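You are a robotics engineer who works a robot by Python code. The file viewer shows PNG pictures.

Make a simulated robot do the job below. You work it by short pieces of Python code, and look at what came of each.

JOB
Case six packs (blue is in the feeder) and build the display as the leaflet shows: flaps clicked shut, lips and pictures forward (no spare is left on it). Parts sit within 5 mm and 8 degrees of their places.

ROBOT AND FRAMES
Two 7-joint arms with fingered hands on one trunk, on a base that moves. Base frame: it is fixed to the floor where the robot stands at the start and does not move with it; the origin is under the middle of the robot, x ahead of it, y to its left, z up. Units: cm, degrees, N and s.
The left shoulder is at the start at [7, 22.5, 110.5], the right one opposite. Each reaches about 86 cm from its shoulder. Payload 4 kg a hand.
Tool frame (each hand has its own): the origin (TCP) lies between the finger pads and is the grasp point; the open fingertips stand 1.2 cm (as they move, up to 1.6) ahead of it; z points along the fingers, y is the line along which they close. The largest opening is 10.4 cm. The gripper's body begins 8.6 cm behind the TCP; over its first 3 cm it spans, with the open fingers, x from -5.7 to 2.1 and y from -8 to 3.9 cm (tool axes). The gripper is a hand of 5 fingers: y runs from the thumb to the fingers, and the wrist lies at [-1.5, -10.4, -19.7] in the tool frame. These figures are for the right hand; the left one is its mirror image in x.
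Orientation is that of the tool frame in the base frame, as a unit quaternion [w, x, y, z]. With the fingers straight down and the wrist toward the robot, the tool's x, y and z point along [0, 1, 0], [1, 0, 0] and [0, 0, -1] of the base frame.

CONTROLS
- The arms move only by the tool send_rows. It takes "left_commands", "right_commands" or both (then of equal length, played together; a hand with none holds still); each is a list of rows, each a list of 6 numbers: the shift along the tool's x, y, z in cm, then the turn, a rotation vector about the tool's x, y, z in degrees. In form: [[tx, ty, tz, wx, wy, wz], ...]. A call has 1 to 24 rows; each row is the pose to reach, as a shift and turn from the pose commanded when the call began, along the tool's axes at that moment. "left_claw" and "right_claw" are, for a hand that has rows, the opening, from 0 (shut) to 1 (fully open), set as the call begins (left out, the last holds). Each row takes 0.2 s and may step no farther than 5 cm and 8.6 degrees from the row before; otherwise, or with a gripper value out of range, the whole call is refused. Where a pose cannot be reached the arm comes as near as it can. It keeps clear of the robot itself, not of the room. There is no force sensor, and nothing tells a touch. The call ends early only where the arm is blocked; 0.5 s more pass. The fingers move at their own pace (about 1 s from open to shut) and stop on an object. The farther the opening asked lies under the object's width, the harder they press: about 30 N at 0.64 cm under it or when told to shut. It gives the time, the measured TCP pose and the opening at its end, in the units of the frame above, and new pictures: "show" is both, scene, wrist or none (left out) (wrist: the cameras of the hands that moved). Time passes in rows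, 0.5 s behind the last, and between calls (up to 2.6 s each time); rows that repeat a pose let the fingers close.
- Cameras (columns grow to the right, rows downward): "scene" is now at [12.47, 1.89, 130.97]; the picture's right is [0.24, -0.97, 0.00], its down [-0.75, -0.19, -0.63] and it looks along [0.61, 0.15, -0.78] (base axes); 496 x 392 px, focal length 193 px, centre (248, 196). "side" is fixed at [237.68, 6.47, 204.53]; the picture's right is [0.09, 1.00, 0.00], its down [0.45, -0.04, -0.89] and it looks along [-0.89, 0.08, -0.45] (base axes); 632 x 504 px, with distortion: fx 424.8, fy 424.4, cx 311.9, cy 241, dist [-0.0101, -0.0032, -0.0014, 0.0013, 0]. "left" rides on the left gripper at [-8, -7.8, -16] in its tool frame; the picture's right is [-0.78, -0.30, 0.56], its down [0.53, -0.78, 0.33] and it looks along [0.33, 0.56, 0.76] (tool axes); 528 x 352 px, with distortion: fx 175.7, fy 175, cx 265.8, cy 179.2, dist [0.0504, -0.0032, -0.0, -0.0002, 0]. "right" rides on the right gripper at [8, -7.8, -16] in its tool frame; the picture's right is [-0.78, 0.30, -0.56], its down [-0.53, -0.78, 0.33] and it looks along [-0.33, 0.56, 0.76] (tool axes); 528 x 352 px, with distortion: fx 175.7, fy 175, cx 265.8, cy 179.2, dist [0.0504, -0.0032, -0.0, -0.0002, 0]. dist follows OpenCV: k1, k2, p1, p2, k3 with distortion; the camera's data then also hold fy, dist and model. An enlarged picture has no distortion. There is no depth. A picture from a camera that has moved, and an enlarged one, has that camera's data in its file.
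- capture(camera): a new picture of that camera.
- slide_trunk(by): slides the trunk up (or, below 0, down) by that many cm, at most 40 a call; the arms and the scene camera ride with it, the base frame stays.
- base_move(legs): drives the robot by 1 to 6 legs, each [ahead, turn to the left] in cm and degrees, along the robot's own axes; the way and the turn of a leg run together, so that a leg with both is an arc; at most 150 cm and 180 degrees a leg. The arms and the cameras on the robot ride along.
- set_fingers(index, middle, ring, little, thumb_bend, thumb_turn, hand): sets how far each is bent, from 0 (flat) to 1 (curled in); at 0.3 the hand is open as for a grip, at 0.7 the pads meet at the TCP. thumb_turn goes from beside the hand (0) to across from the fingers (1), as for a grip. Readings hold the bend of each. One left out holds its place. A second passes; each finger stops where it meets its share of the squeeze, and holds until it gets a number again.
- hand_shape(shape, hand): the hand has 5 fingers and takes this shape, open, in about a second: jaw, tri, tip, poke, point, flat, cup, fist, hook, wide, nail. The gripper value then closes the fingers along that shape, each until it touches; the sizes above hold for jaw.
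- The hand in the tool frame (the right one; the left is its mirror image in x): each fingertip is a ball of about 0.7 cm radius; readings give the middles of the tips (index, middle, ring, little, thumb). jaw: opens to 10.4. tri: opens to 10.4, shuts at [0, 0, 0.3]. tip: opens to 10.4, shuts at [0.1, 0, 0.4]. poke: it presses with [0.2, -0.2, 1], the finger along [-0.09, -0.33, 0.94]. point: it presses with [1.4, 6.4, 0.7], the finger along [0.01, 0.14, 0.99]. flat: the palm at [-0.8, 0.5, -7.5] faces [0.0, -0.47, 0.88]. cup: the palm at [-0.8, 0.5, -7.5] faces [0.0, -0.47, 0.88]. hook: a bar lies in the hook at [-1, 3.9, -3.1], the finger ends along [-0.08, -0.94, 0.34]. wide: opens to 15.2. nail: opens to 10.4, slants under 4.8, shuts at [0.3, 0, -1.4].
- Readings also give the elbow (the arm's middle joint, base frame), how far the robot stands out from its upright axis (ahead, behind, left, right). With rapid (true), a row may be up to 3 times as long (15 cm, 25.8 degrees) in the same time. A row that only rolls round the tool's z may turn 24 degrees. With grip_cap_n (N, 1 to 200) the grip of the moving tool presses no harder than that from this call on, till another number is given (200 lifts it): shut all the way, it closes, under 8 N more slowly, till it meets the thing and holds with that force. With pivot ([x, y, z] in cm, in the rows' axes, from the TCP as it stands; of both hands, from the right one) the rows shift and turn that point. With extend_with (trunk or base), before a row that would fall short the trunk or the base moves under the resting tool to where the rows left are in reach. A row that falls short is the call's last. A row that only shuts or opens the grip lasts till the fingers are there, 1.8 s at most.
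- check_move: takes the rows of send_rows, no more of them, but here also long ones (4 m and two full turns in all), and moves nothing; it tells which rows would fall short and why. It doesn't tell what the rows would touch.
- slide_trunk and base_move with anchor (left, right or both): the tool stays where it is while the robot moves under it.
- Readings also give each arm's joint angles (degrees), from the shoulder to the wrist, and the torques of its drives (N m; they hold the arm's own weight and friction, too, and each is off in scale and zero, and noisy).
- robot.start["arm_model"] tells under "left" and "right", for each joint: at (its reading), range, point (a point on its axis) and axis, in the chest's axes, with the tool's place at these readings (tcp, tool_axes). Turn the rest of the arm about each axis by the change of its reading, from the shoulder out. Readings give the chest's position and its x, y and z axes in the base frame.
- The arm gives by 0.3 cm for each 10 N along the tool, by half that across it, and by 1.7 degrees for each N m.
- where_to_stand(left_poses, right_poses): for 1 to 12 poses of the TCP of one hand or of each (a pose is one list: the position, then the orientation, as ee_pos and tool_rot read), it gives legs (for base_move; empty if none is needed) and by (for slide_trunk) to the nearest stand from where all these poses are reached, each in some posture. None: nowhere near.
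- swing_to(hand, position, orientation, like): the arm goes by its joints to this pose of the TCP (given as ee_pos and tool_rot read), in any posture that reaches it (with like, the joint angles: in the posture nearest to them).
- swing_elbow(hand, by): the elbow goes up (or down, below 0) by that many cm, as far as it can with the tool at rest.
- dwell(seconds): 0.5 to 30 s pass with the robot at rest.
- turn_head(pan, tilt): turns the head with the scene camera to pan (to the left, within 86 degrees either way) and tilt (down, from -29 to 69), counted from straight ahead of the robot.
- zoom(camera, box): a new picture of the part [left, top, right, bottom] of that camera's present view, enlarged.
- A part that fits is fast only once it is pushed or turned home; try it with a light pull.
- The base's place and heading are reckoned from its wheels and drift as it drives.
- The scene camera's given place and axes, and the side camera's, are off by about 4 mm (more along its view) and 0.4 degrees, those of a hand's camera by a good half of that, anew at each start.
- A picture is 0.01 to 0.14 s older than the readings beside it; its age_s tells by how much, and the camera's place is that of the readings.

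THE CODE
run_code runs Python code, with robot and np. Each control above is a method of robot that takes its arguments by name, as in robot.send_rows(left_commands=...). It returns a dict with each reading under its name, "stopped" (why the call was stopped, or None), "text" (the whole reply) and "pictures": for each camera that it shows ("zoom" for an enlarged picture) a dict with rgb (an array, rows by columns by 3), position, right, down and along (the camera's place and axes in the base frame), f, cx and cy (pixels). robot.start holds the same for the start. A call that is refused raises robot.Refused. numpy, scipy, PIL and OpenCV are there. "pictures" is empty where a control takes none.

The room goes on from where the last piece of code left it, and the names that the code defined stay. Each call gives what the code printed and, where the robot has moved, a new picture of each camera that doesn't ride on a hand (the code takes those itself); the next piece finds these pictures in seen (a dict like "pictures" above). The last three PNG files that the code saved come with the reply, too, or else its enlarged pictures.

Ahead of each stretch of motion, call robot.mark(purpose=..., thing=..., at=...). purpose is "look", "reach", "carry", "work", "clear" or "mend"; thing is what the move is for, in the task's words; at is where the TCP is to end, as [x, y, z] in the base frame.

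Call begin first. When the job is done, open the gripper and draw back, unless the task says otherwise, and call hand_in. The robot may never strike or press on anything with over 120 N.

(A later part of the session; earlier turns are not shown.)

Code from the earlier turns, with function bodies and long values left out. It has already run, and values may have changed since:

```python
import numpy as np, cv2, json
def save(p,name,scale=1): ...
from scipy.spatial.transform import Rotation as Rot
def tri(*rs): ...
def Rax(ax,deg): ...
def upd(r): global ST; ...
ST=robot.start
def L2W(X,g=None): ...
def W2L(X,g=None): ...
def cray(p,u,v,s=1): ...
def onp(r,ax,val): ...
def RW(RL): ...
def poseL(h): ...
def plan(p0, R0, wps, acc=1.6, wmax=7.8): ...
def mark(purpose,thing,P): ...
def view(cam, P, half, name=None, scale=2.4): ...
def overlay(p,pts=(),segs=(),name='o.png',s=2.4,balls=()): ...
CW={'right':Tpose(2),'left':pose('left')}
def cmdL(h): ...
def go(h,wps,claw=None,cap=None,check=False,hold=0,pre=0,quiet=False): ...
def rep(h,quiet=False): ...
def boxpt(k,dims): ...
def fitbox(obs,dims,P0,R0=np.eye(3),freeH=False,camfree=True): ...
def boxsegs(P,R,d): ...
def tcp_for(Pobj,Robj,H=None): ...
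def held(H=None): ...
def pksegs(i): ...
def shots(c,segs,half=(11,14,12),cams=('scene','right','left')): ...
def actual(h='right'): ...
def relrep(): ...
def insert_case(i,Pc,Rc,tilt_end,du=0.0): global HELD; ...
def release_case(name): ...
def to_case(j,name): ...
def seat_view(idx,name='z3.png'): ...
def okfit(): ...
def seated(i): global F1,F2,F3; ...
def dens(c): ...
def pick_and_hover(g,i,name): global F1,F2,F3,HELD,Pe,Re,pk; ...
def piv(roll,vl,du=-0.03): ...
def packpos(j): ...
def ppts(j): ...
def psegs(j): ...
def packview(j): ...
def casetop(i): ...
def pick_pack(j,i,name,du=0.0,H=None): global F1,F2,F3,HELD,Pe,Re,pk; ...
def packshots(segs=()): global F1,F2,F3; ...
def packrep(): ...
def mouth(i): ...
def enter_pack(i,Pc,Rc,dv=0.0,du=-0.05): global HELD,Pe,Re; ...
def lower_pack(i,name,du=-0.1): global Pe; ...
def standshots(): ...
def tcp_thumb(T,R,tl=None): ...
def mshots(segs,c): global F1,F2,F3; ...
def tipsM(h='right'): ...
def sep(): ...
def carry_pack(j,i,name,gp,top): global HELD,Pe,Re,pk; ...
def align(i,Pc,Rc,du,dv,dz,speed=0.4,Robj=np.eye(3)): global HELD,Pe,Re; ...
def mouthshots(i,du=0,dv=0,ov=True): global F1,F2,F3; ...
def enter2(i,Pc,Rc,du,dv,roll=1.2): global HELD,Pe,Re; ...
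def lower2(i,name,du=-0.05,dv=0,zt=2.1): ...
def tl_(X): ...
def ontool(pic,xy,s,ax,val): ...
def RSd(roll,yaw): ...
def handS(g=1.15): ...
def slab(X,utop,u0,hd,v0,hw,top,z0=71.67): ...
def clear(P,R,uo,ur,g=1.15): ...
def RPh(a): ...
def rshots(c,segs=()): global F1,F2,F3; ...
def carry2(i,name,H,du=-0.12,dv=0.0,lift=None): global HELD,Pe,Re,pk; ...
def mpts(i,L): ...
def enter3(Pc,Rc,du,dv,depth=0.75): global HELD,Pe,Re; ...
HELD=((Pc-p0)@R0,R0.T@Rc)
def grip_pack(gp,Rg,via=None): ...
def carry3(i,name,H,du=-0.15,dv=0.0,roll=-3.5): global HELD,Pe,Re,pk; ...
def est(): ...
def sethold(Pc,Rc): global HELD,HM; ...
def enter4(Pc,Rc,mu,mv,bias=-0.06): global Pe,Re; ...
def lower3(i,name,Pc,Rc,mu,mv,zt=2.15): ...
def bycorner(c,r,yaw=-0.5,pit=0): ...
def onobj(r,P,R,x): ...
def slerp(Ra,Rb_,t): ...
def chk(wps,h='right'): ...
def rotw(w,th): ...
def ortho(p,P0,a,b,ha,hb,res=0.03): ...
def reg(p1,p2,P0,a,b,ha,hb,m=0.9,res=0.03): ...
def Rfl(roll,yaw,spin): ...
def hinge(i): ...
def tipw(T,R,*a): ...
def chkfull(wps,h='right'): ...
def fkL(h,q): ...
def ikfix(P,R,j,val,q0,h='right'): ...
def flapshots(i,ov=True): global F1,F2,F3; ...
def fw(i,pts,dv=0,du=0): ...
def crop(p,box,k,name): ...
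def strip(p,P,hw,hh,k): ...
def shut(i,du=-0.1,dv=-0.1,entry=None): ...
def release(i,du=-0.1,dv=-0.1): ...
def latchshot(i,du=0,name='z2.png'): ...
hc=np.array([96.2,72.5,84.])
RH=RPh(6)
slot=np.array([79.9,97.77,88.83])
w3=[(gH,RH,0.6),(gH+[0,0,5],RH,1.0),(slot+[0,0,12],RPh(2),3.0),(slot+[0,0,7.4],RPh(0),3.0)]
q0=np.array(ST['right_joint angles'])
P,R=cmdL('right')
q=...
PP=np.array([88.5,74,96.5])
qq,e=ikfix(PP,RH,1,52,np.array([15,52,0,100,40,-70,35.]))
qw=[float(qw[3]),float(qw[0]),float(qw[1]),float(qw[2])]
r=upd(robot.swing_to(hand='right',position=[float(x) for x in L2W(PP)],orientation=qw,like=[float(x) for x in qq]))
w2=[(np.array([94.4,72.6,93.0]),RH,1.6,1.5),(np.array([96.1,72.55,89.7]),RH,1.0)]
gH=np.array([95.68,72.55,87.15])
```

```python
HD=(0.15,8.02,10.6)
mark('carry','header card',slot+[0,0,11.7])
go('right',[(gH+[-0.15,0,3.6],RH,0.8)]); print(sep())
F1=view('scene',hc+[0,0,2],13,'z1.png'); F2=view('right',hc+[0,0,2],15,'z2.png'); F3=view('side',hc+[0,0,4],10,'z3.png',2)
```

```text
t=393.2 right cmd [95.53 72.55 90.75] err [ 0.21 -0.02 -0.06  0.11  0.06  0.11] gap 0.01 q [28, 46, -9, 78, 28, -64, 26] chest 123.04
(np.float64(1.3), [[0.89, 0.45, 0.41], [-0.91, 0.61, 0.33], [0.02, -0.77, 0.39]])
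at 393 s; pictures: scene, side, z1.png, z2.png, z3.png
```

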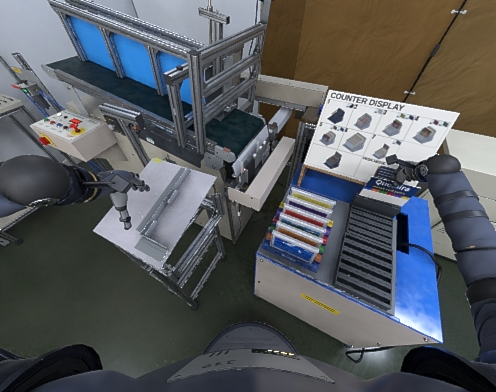

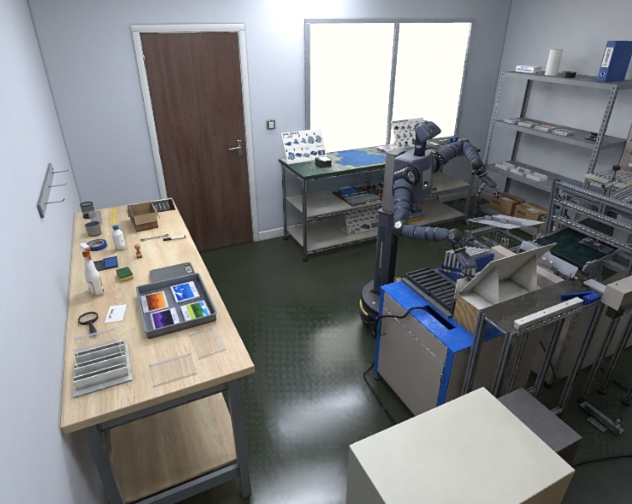

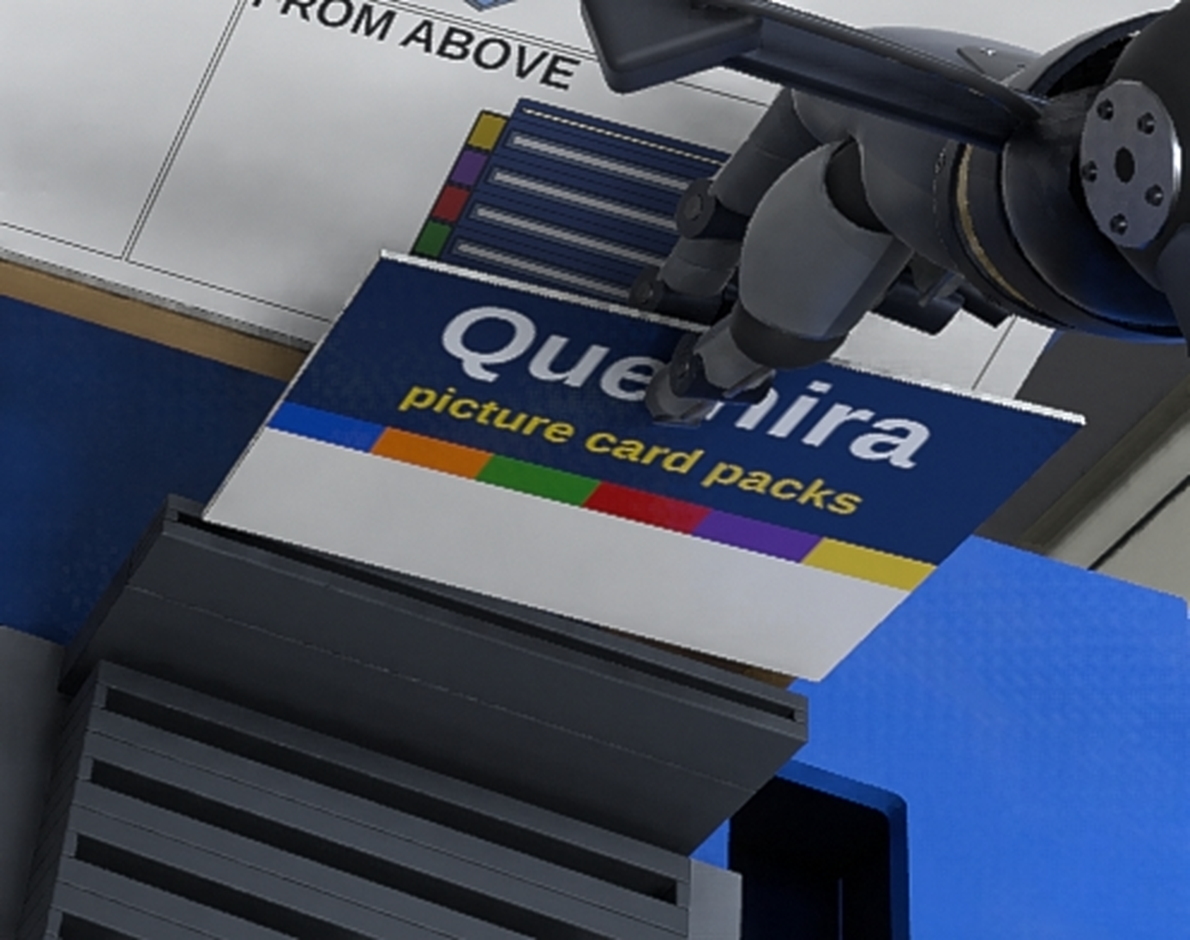

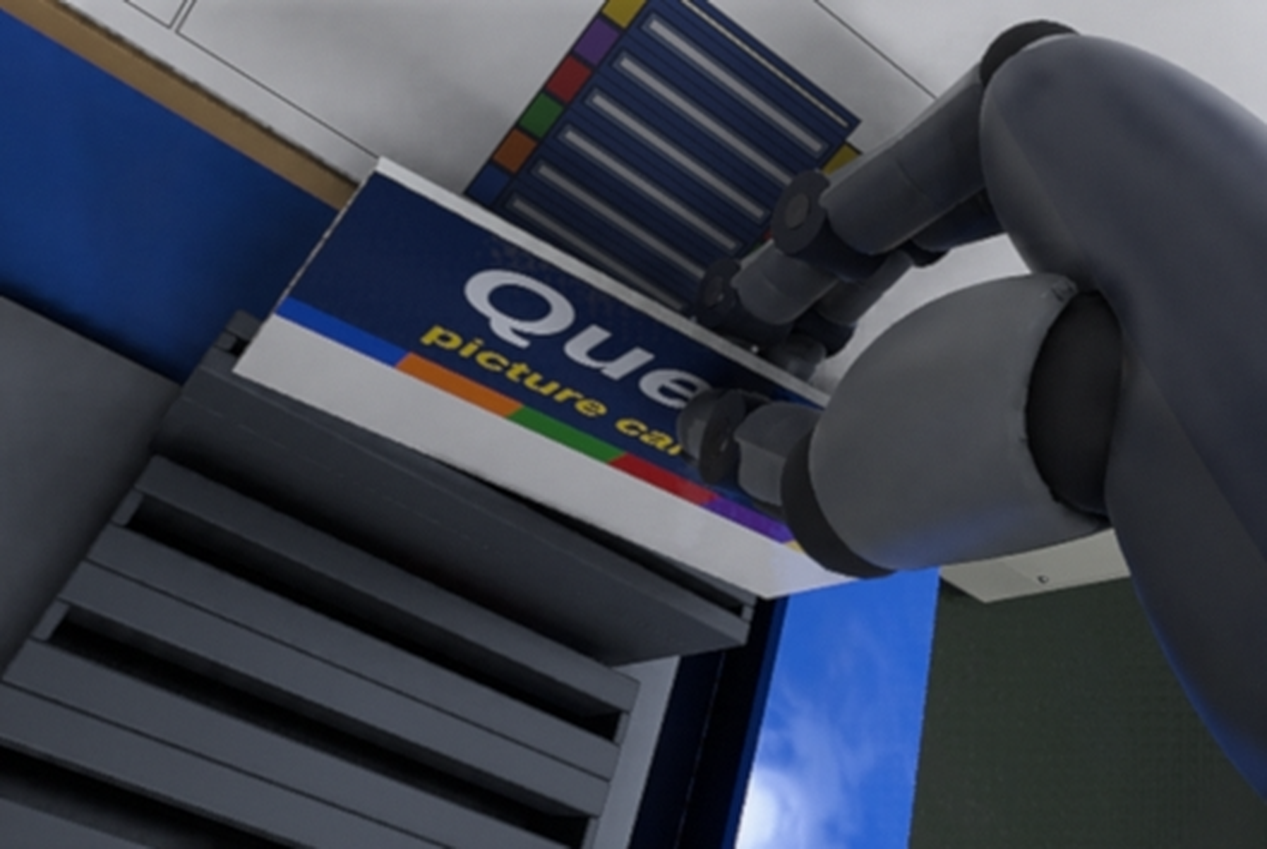

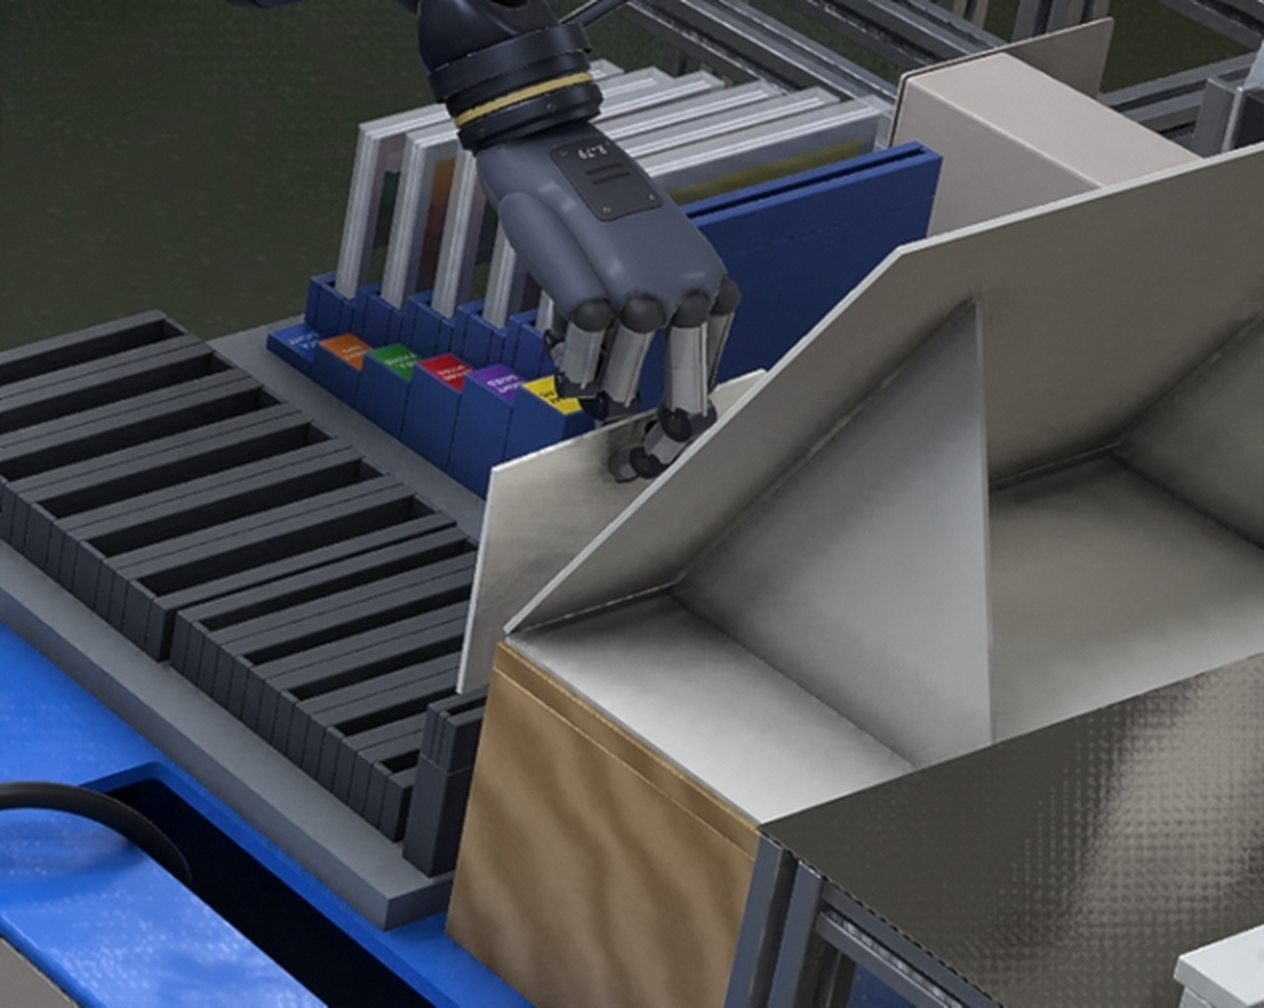

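```python
Pc,Rc=fitbox([(F1,2.4,{'tFL':(380,256),'tBL':(384,249),'bFL':(204,519),'bFR':(818,681),'tBR':(1086,417)}),(F2,2.4,{'tFL':(374,171),'tBL':(382,156),'bFL':(234,372),'bFR':(765,599)}),(F3,2,{'tFR':(492,467),'bFR':(457,690),'tFL':(758,370)})],HD,np.array([95.7,72.5,81.2]),np.eye(3),freeH=True)
print((poseL('right')[0]-Pc)@Rc)
```

```text
bottom [95.88 72.36 80.93] rot [-0.31 -1.4   4.46] H 10.96 sd [0.05 0.03 0.05 0.13 0.27 0.18 0.06] res [1, 0, -1, 0, -1, 0, 1, 1, 0, 0, 0, 0, 0, 1, -1, -1, 1, -1, -1, 1, -1, 1, 2, -1]
[0.11 0.12 9.76]
at 393 s; pictures: none, as the robot has not moved
```

```python
HD=(0.15,8.02,10.96); sethold(Pc,Rc)
def hcorner(c,r,yaw=0,pit=0):
    Ro=Rax('z',yaw)@Rax('y',pit)@Rax('x',r)
    return tcp_for(slot+np.array(c)+Ro@[0,8.02,0],Ro)
A=hcorner((0.05,-8.6,2.5),-5.5); p0,R0=cmdL('right'); print(A[0])
w=[(np.array([93.5,75,96.]),R0,2.0,3.0),(np.array([84.5,92,102.]),slerp(R0,A[1],0.9),3.2,4.0),(A[0],A[1],1.6)]
for P,R in plan(p0,R0,w):
    Po=P+R@HELD[0]; Ro=R@HELD[1]; print(P.round(1),(Po+Ro@[0,8.02,0]).round(1),(Po+Ro@[0,-8.02,0]).round(1))
if go('right',w,check=True):
    mark('carry','header card',A[0])
    go('right',w); print(sep())
def slotshots(ov=False):
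    global F1,F2,F3
    c=slot+[0,0,3.5]; F1=view('scene',c,12); F2=view('right',c,14); F3=view('side',c,12)
    segs=boxsegs(*held(),HD) if ov else []
    overlay(F1,segs=segs,name='z1.png'); overlay(F2,segs=segs,name='z2.png'); overlay(F3,segs=segs,name='z3.png',s=2)
slotshots()
```

```text
[ 79.86  98.24 100.32]
[95.1 73.1 91.9] [94.8 80.9 82. ] [96.1 64.9 82.1]
[94.5 73.8 93.5] [94.2 81.6 83.6] [95.4 65.7 83.7]
[93.8 74.7 95. ] [93.5 82.6 85.1] [94.8 66.6 85.2]
[93.  76.1 96.2] [92.7 83.8 86.3] [93.9 67.8 86.4]
[91.7 78.5 97.2] [91.5 86.1 87.2] [92.5 70.1 87.6]
[90.3 81.  98.1] [90.2 88.6 88. ] [91.  72.6 88.6]
[88.9 83.6 99. ] [88.8 91.  88.9] [89.5 75.  89.6]
[ 87.6  86.2 100. ] [87.5 93.5 89.7] [88.  77.5 90.6]
[ 86.2  88.8 100.9] [86.2 96.  90.5] [86.5 80.  91.7]
[ 84.8  91.2 101.4] [84.9 98.2 91. ] [85.1 82.2 92.3]
[ 84.   92.6 101.5] [84.  99.6 91. ] [84.1 83.6 92.4]
[ 83.1  93.8 101.4] [ 83.2 100.8  90.9] [83.3 84.8 92.4]
[ 82.3  95.  101.2] [ 82.3 102.   90.7] [82.4 86.  92.2]
[ 81.4  96.2 100.9] [ 81.4 103.1  90.4] [81.5 87.2 91.8]
[ 80.5  97.4 100.5] [ 80.6 104.3  90. ] [80.6 88.4 91.5]
[ 79.9  98.2 100.3] [ 80.  105.1  89.8] [80.  89.2 91.3]
16 rows; every row is in reach
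t=396.8 right cmd [ 79.86  98.24 100.32] err [-0.05 -0.27  0.01 -0.04  0.01  0.18] gap 0.01 q [44, 22, -33, 104, 3, -111, 51] chest 123.03
(np.float64(1.27), [[0.89, 0.45, 0.41], [-0.95, 0.55, 0.29], [0.02, -0.77, 0.39]])
at 397 s; pictures: scene, side, z1.png, z2.png, z3.png
```

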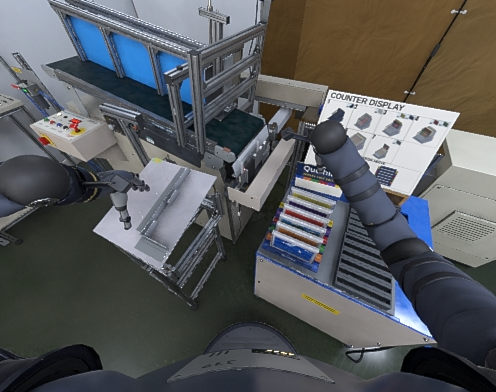

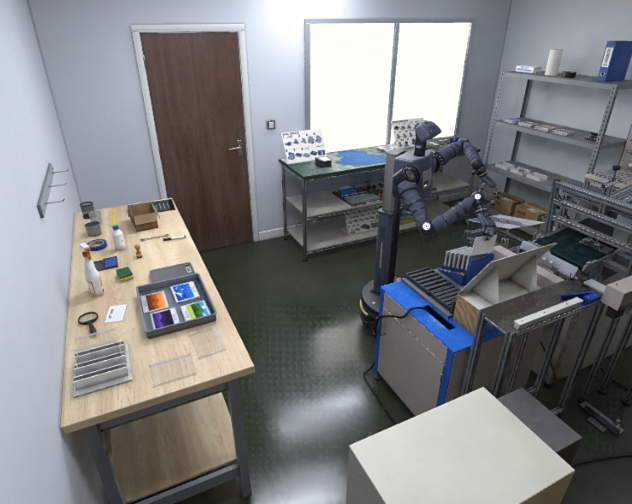

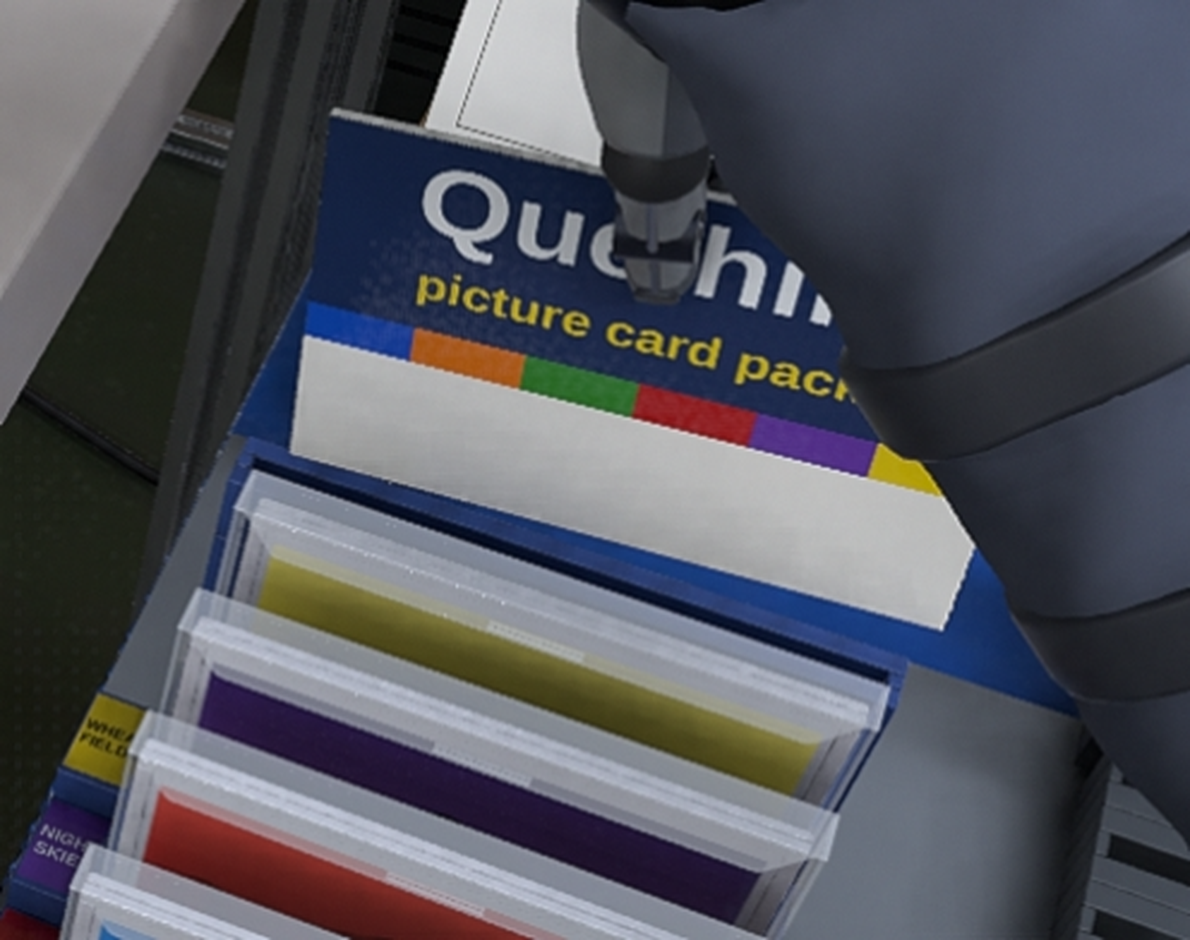

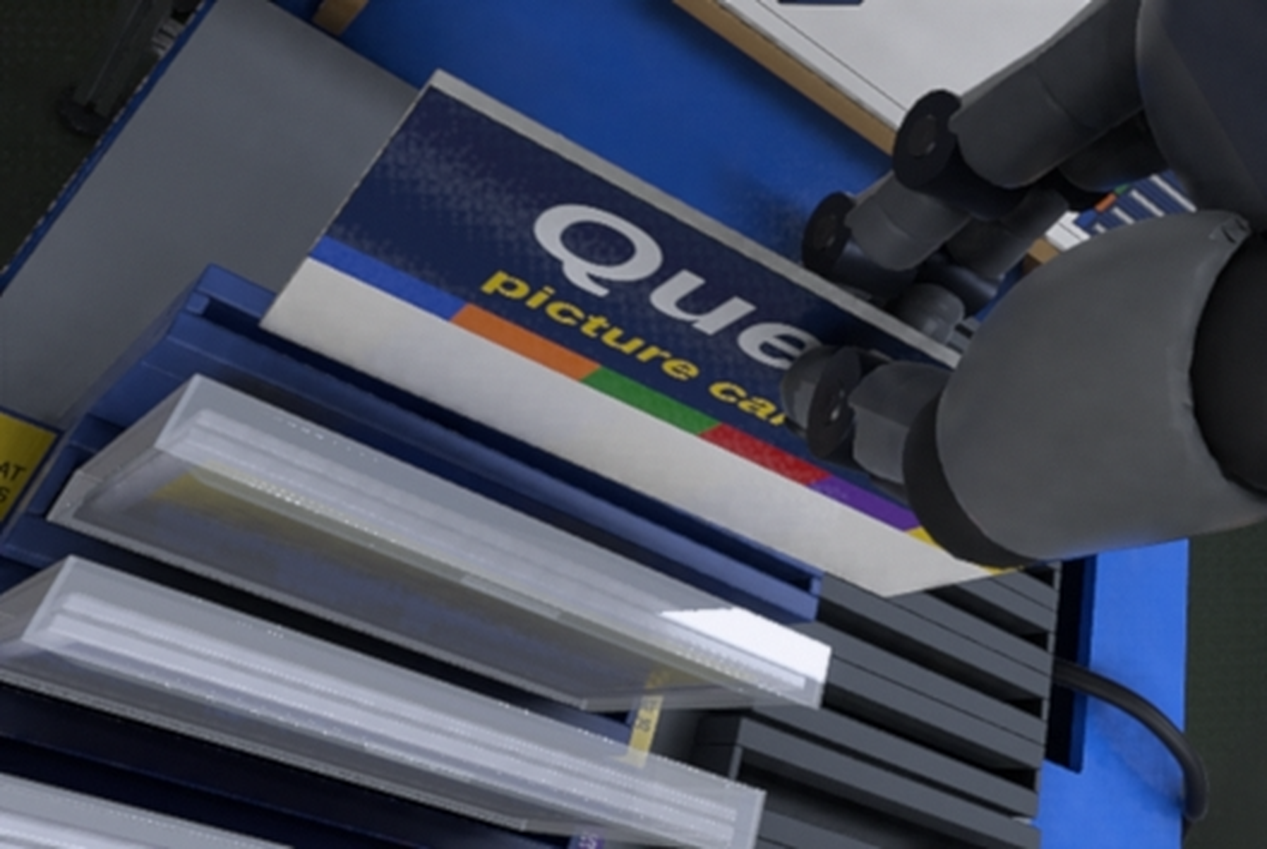

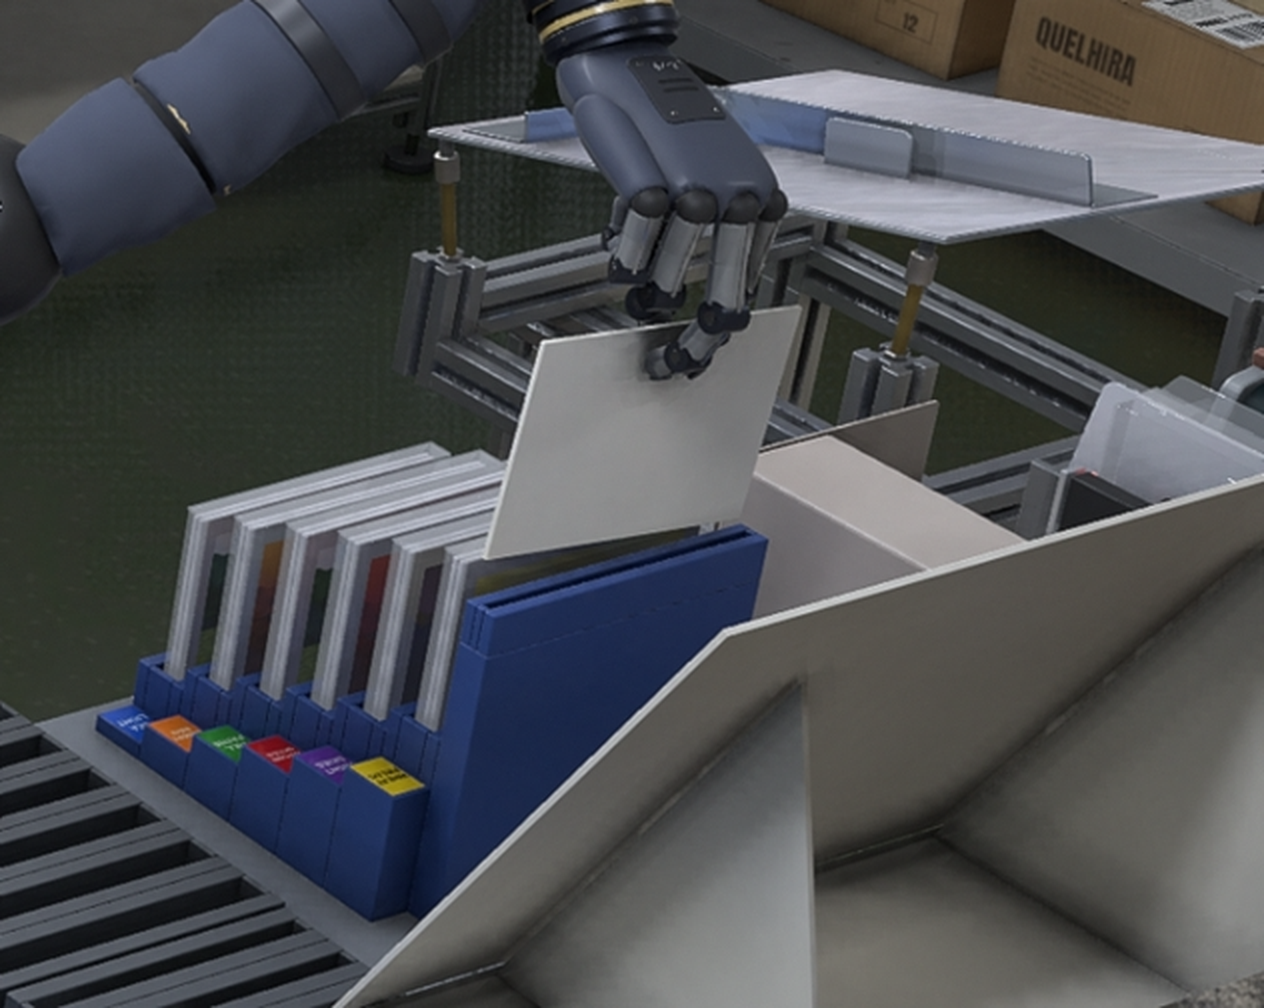

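```python
Pc,Rc=fitbox([(F1,2.4,{'tFL':(329,117),'tBL':(333,109),'bFL':(291,452),'bFR':(942,631)}),(F2,2.4,{'tFL':(429,85),'tBL':(439,69),'bFL':(260,325),'bFR':(885,598)}),(F3,2,{'tBR':(544,344),'bBR':(490,559),'tBL':(799,309),'bBL':(739,517)})],HD,slot+[0,-0.5,1.8],Rax('x',-5.5))
for k in ['bFL','bBL','bFR','bBR']: print(k,Pc+Rc@boxpt(k,HD)-slot)
for n,p,xy,s in (('r slot BL',F2,(212,299),2.4),('r slot FL',F2,(198,316),2.4),('r slot BR',F2,(810,577),2.4),('r slot FR',F2,(807,595),2.4),('r wall BL',F2,(209,263),2.4),('s slot BL',F1,(254,456),2.4),('s slot BR',F1,(890,671),2.4),('d slot BR',F3,(487,609),2),('d slot BL',F3,(751,532),2)):
    print(n,onp(cray(p,*xy,s),2,slot[2])-slot)
for k,obs in (('bFL',[(F1,(291,452),2.4),(F2,(260,325),2.4)]),('bFR',[(F1,(942,631),2.4),(F2,(885,598),2.4)]),('bBL',[(F3,(739,517),2)]),('bBR',[(F3,(490,559),2)])):
    z=(Pc+Rc@boxpt(k,HD))[2]; print(k,[(p['cam'],(onp(cray(p,*xy,s),2,z)-slot).round(2).tolist()) for p,xy,s in obs])
overlay(F2,segs=[(slot+[a,b,0],slot+[c,d,0]) for a,b,c,d in((-0.24,8.19,-0.24,-8.19),(0.24,8.19,0.24,-8.19),(-0.24,8.19,0.24,8.19),(-0.24,-8.19,0.24,-8.19))]+boxsegs(Pc,Rc,HD),name='z2.png')
Z=view('right',slot+[0,6,0.5],4,'z1.png'); Z2=view('right',slot+[0,-7,0.5],4,'z3.png')
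```

```text
bottom [79.67 97.06 90.67] rot [-5.59  0.11 -0.46] H 10.96 sd [  0.03   0.02   0.03   0.12   0.23   0.18 100.  ] res [0, -1, 0, 0, -2, 1, 1, 0, 0, 1, 0, 0, 0, -1, 1, -1, 0, 0, -3, 1, 2, -1, 0, 1]
bFL [-0.32  7.27  1.06]
bBL [-0.02  7.27  1.06]
bFR [-0.45 -8.69  2.63]
bBR [-0.15 -8.69  2.62]
r slot BL [0.02 8.13 0.  ]
r slot FL [-0.41  8.19  0.  ]
r slot BR [ 0.02 -8.17  0.  ]
r slot FR [-0.45 -8.2   0.  ]
r wall BL [0.66 8.54 0.  ]
s slot BL [0.21 8.2  0.  ]
s slot BR [ 0.29 -8.2   0.  ]
d slot BR [ 0.04 -8.21  0.  ]
d slot BL [-0.11  8.38  0.  ]
bFL [('scene', [-0.25, 7.23, 1.06]), ('right', [-0.41, 7.22, 1.06])]
bFR [('scene', [-0.44, -8.66, 2.63]), ('right', [-0.57, -8.68, 2.63])]
bBL [('side', [-0.1, 7.34, 1.06])]
bBR [('side', [-0.12, -8.44, 2.62])]
at 397 s; pictures: z2.png, z1.png, z3.png
```

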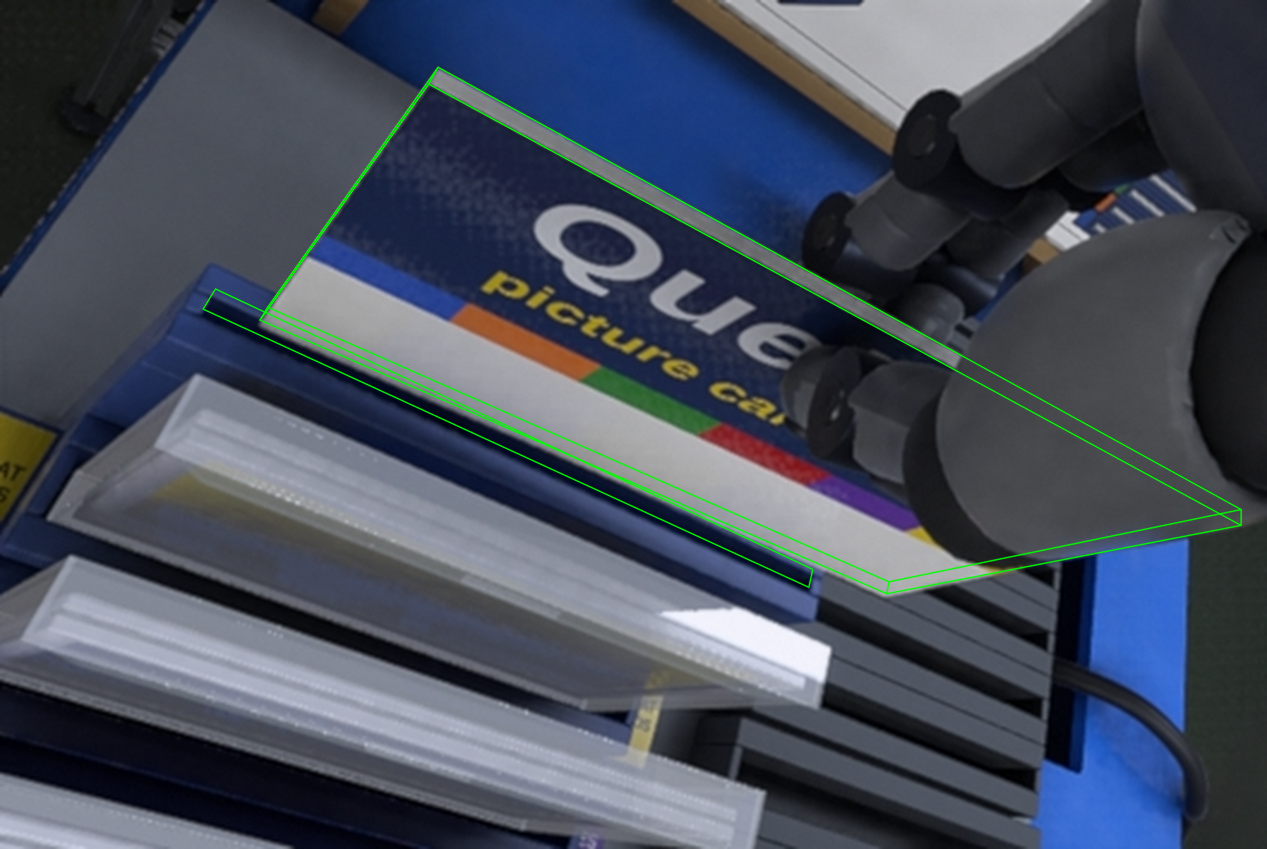

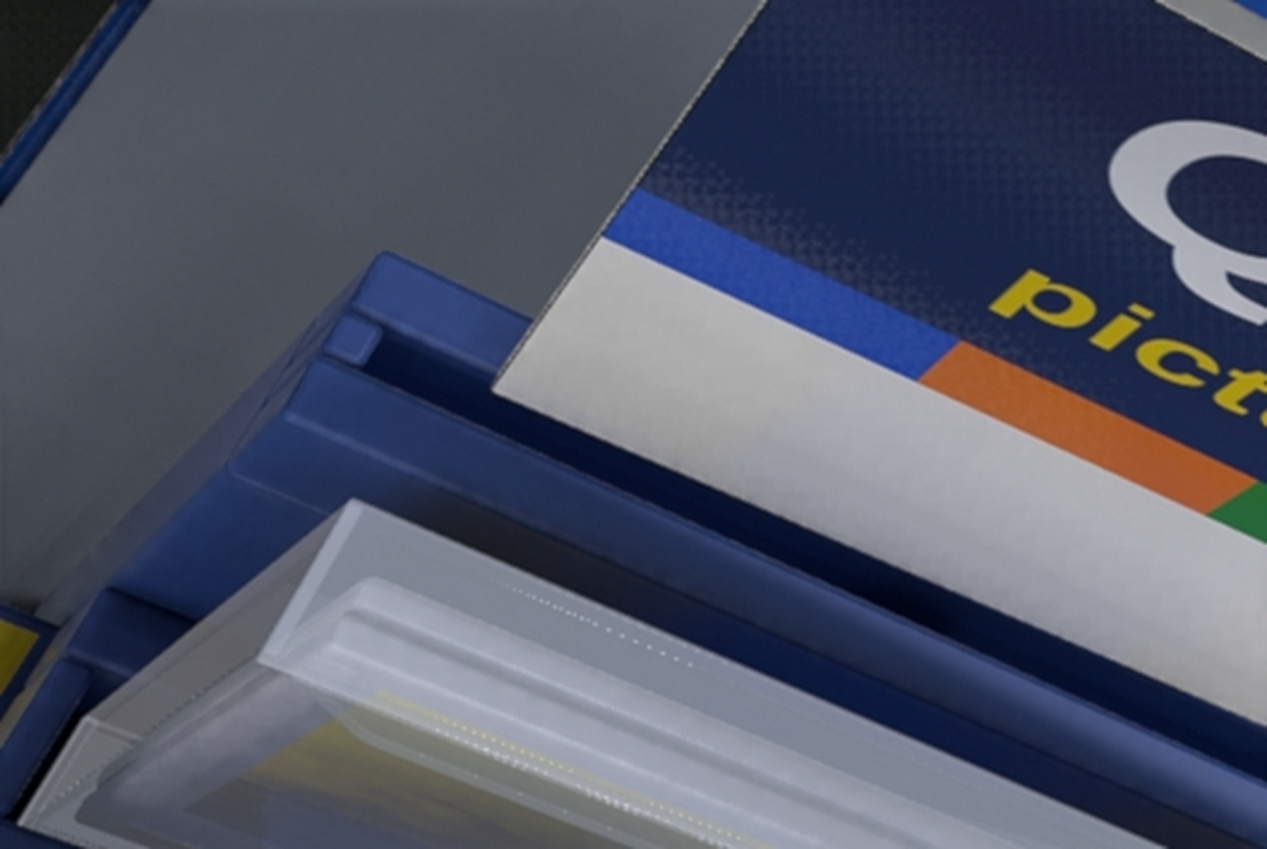

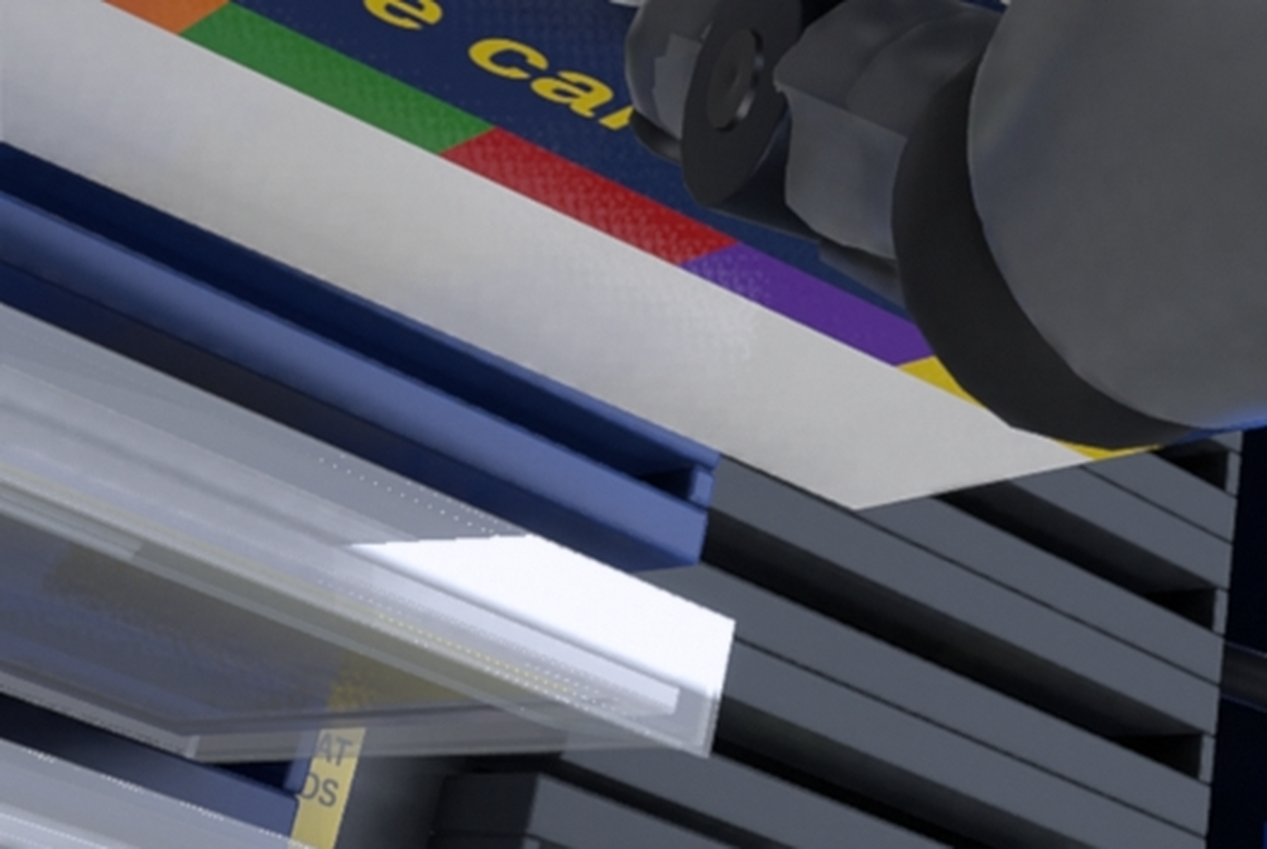

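```python
sethold(Pc,Rc)
B=hcorner((-0.04,-8.5,1.72),-5.5,yaw=0.2)
go('right',[(B[0],B[1],0.25)]); print(sep())
Pe,Re=held(); print(Pe+Re@[0,8.02,0]-slot)
Z=view('right',slot+[0,6,0.5],4); Z2=view('right',slot+[0,-7,0.5],4); Z3=view('scene',slot+[0,6,0.5],4)
save(Z,'z1.png',2.4); save(Z2,'z2.png',2.4); save(Z3,'z3.png',2.4)
```

```text
t=398.0 right cmd [79.99 98.42 99.43] err [-0.01  0.02  0.04  0.2  -0.21 -0.04] gap 0.01 q [43, 22, -33, 104, 2, -109, 52] chest 123.03
(np.float64(1.27), [[0.89, 0.45, 0.41], [-0.95, 0.55, 0.29], [0.02, -0.77, 0.39]])
[-0.1   7.47  0.18]
at 398 s; pictures: scene, side, z1.png, z2.png, z3.png
```

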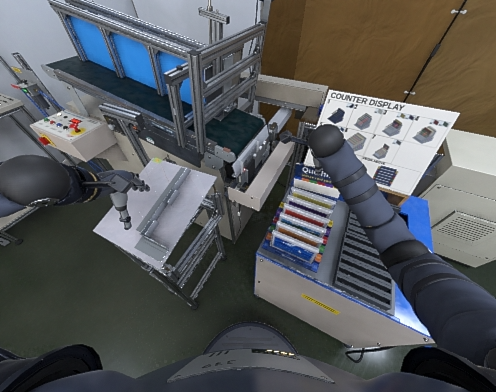

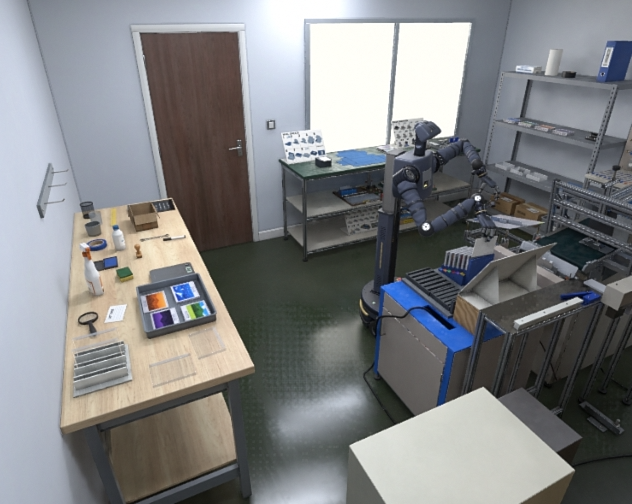

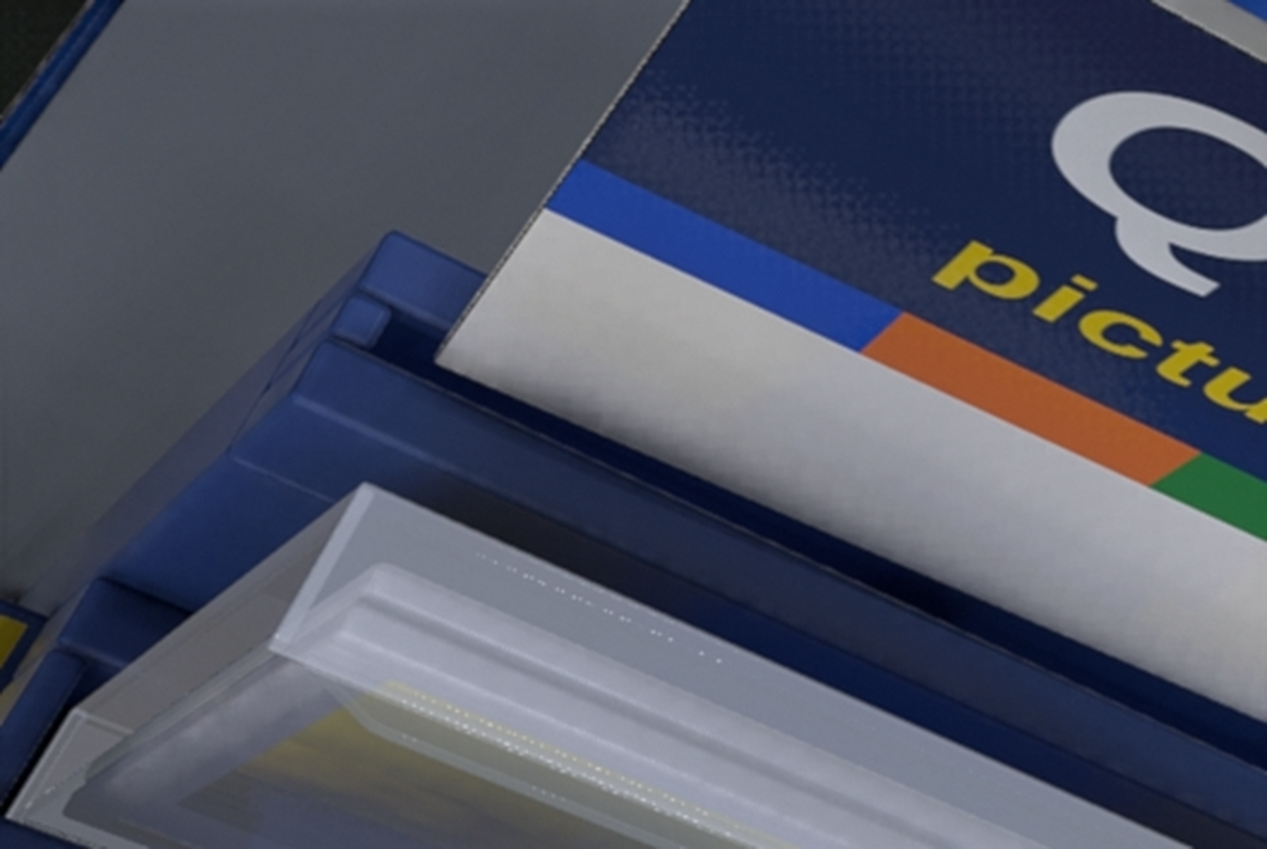

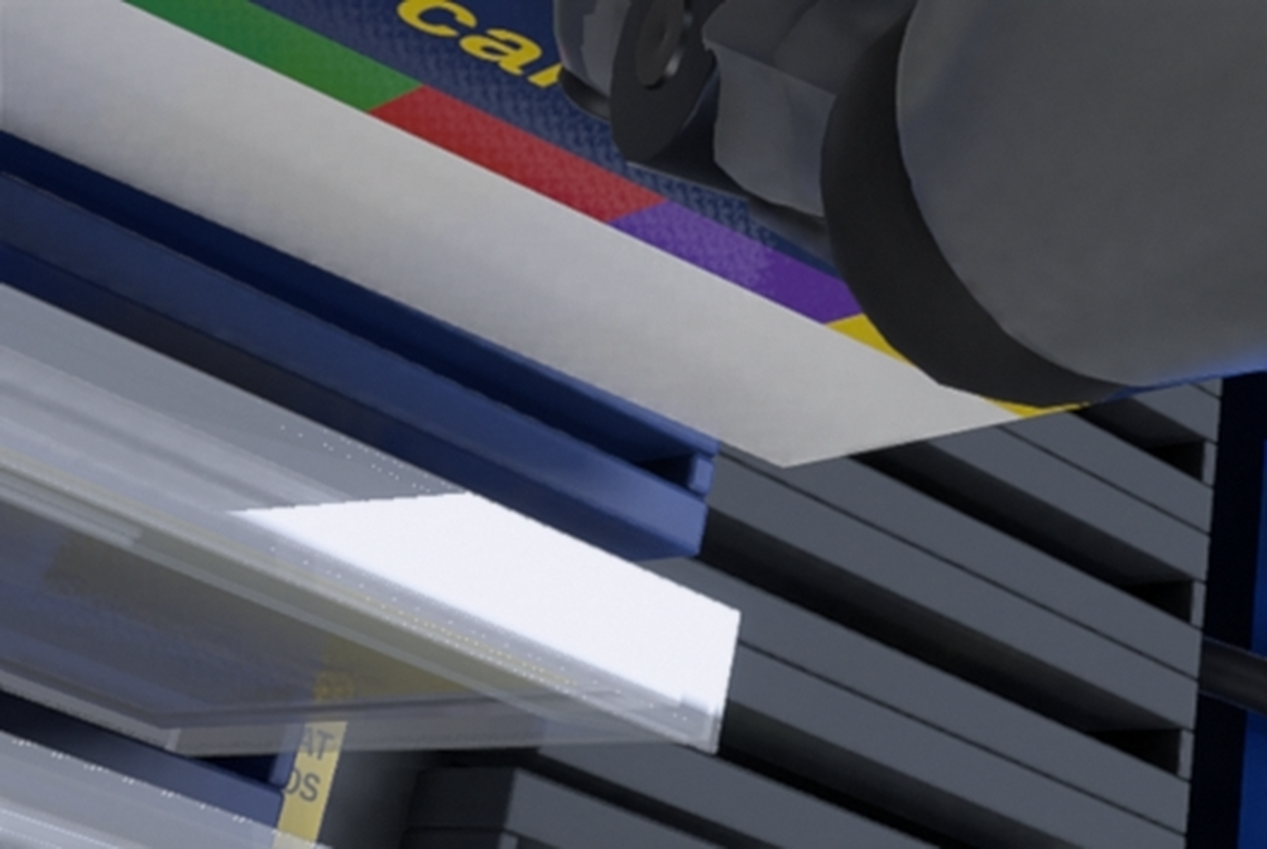

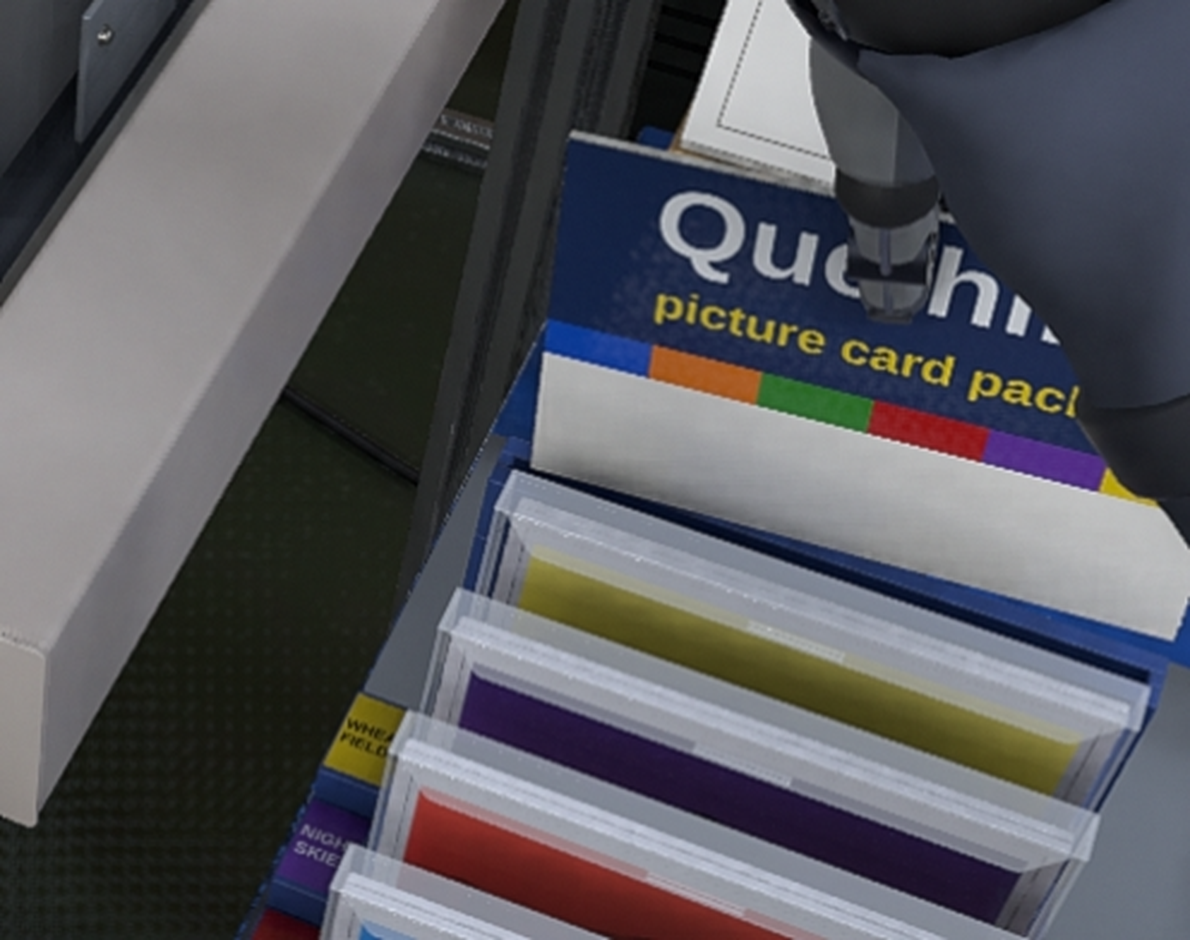

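```python
Xl,e=tri(cray(Z,436,361,2.4),cray(Z3,531,467,2.4)); print('card L tri',Xl-slot,e)
Sl,e=tri(cray(Z,390,310,2.4),cray(Z3,511,457,2.4)); print('slot BL tri',Sl-slot,e)
Xr,e=tri(cray(Z2,785,466,2.4),cray(Z3,1175,641,2.4)); print('card R tri',Xr-slot,e)
Sr,e=tri(cray(Z2,696,453,2.4),cray(Z3,1147,671,2.4)); print('slot BR tri',Sr-slot,e)
for n,p,xy,z in (('card FL',Z,(436,361),0.2),('slot F near it',Z,(425,382),0),('slot F left',Z,(365,352),0),('slot B',Z,(445,335),0),('slot B2',Z,(392,309),0),('slot left end',Z,(382,327),0),('card FR',Z2,(785,466),1.75),('slot FR',Z2,(688,489),0),('slot BR',Z2,(696,453),0)):
    print(n,onp(cray(p,*xy,2.4),2,slot[2]+z)-slot)
```

```text
card L tri [-0.1   7.66  0.13] [0.01, 0.01]
slot BL tri [ 0.17  8.23 -0.02] [0.05, 0.05]
card R tri [-0.08 -8.31  1.66] [0.02, 0.02]
slot BR tri [ 0.13 -8.13  0.17] [0.05, 0.05]
card FL [-0.12  7.66  0.2 ]
slot F near it [-0.26  7.62  0.  ]
slot F left [-0.25  8.19  0.  ]
slot B [0.2  7.68 0.  ]
slot B2 [0.2  8.18 0.  ]
slot left end [0.02 8.17 0.  ]
card FR [-0.09 -8.26  1.75]
slot FR [-0.19 -8.3   0.  ]
slot BR [ 0.23 -8.31  0.  ]
at 398 s; pictures: none, as the robot has not moved
```

```python
kw=dict(yaw=0.28)
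B0=hcorner((-0.09,-8.5,1.68),-5.5,**kw); B=hcorner((-0.09,-8.42,0.55),-5.5,**kw); C=hcorner((-0.09,-8.13,0.3),-4.2,**kw); D=hcorner((-0.09,-8.17,-0.45),-1.8,**kw); E=hcorner((-0.09,-8.21,-1.1),0,**kw)
go('right',[(B0[0],B0[1],0.15),(B[0],B[1],0.25)]); print(sep())
Z=view('right',slot+[0,6,0.5],4); Z2=view('right',slot+[0,-7,0.5],4); Z3=view('side',slot+[0,0,2],8)
Pe,Re=held(); segs=boxsegs(Pe+[0,0.2,0],Re,HD)
overlay(Z,segs=segs,name='z1.png'); overlay(Z2,segs=segs,name='z2.png'); overlay(Z3,segs=segs,name='z3.png',s=2)
```

```text
t=399.5 right cmd [79.93 98.5  98.26] err [ 0.12 -0.13  0.01  0.2  -0.21 -0.12] gap 0.01 q [42, 22, -33, 103, 2, -108, 52] chest 123.03
(np.float64(1.27), [[0.89, 0.45, 0.41], [-0.95, 0.55, 0.29], [0.02, -0.77, 0.39]])
at 400 s; pictures: scene, side, z1.png, z2.png, z3.png
```

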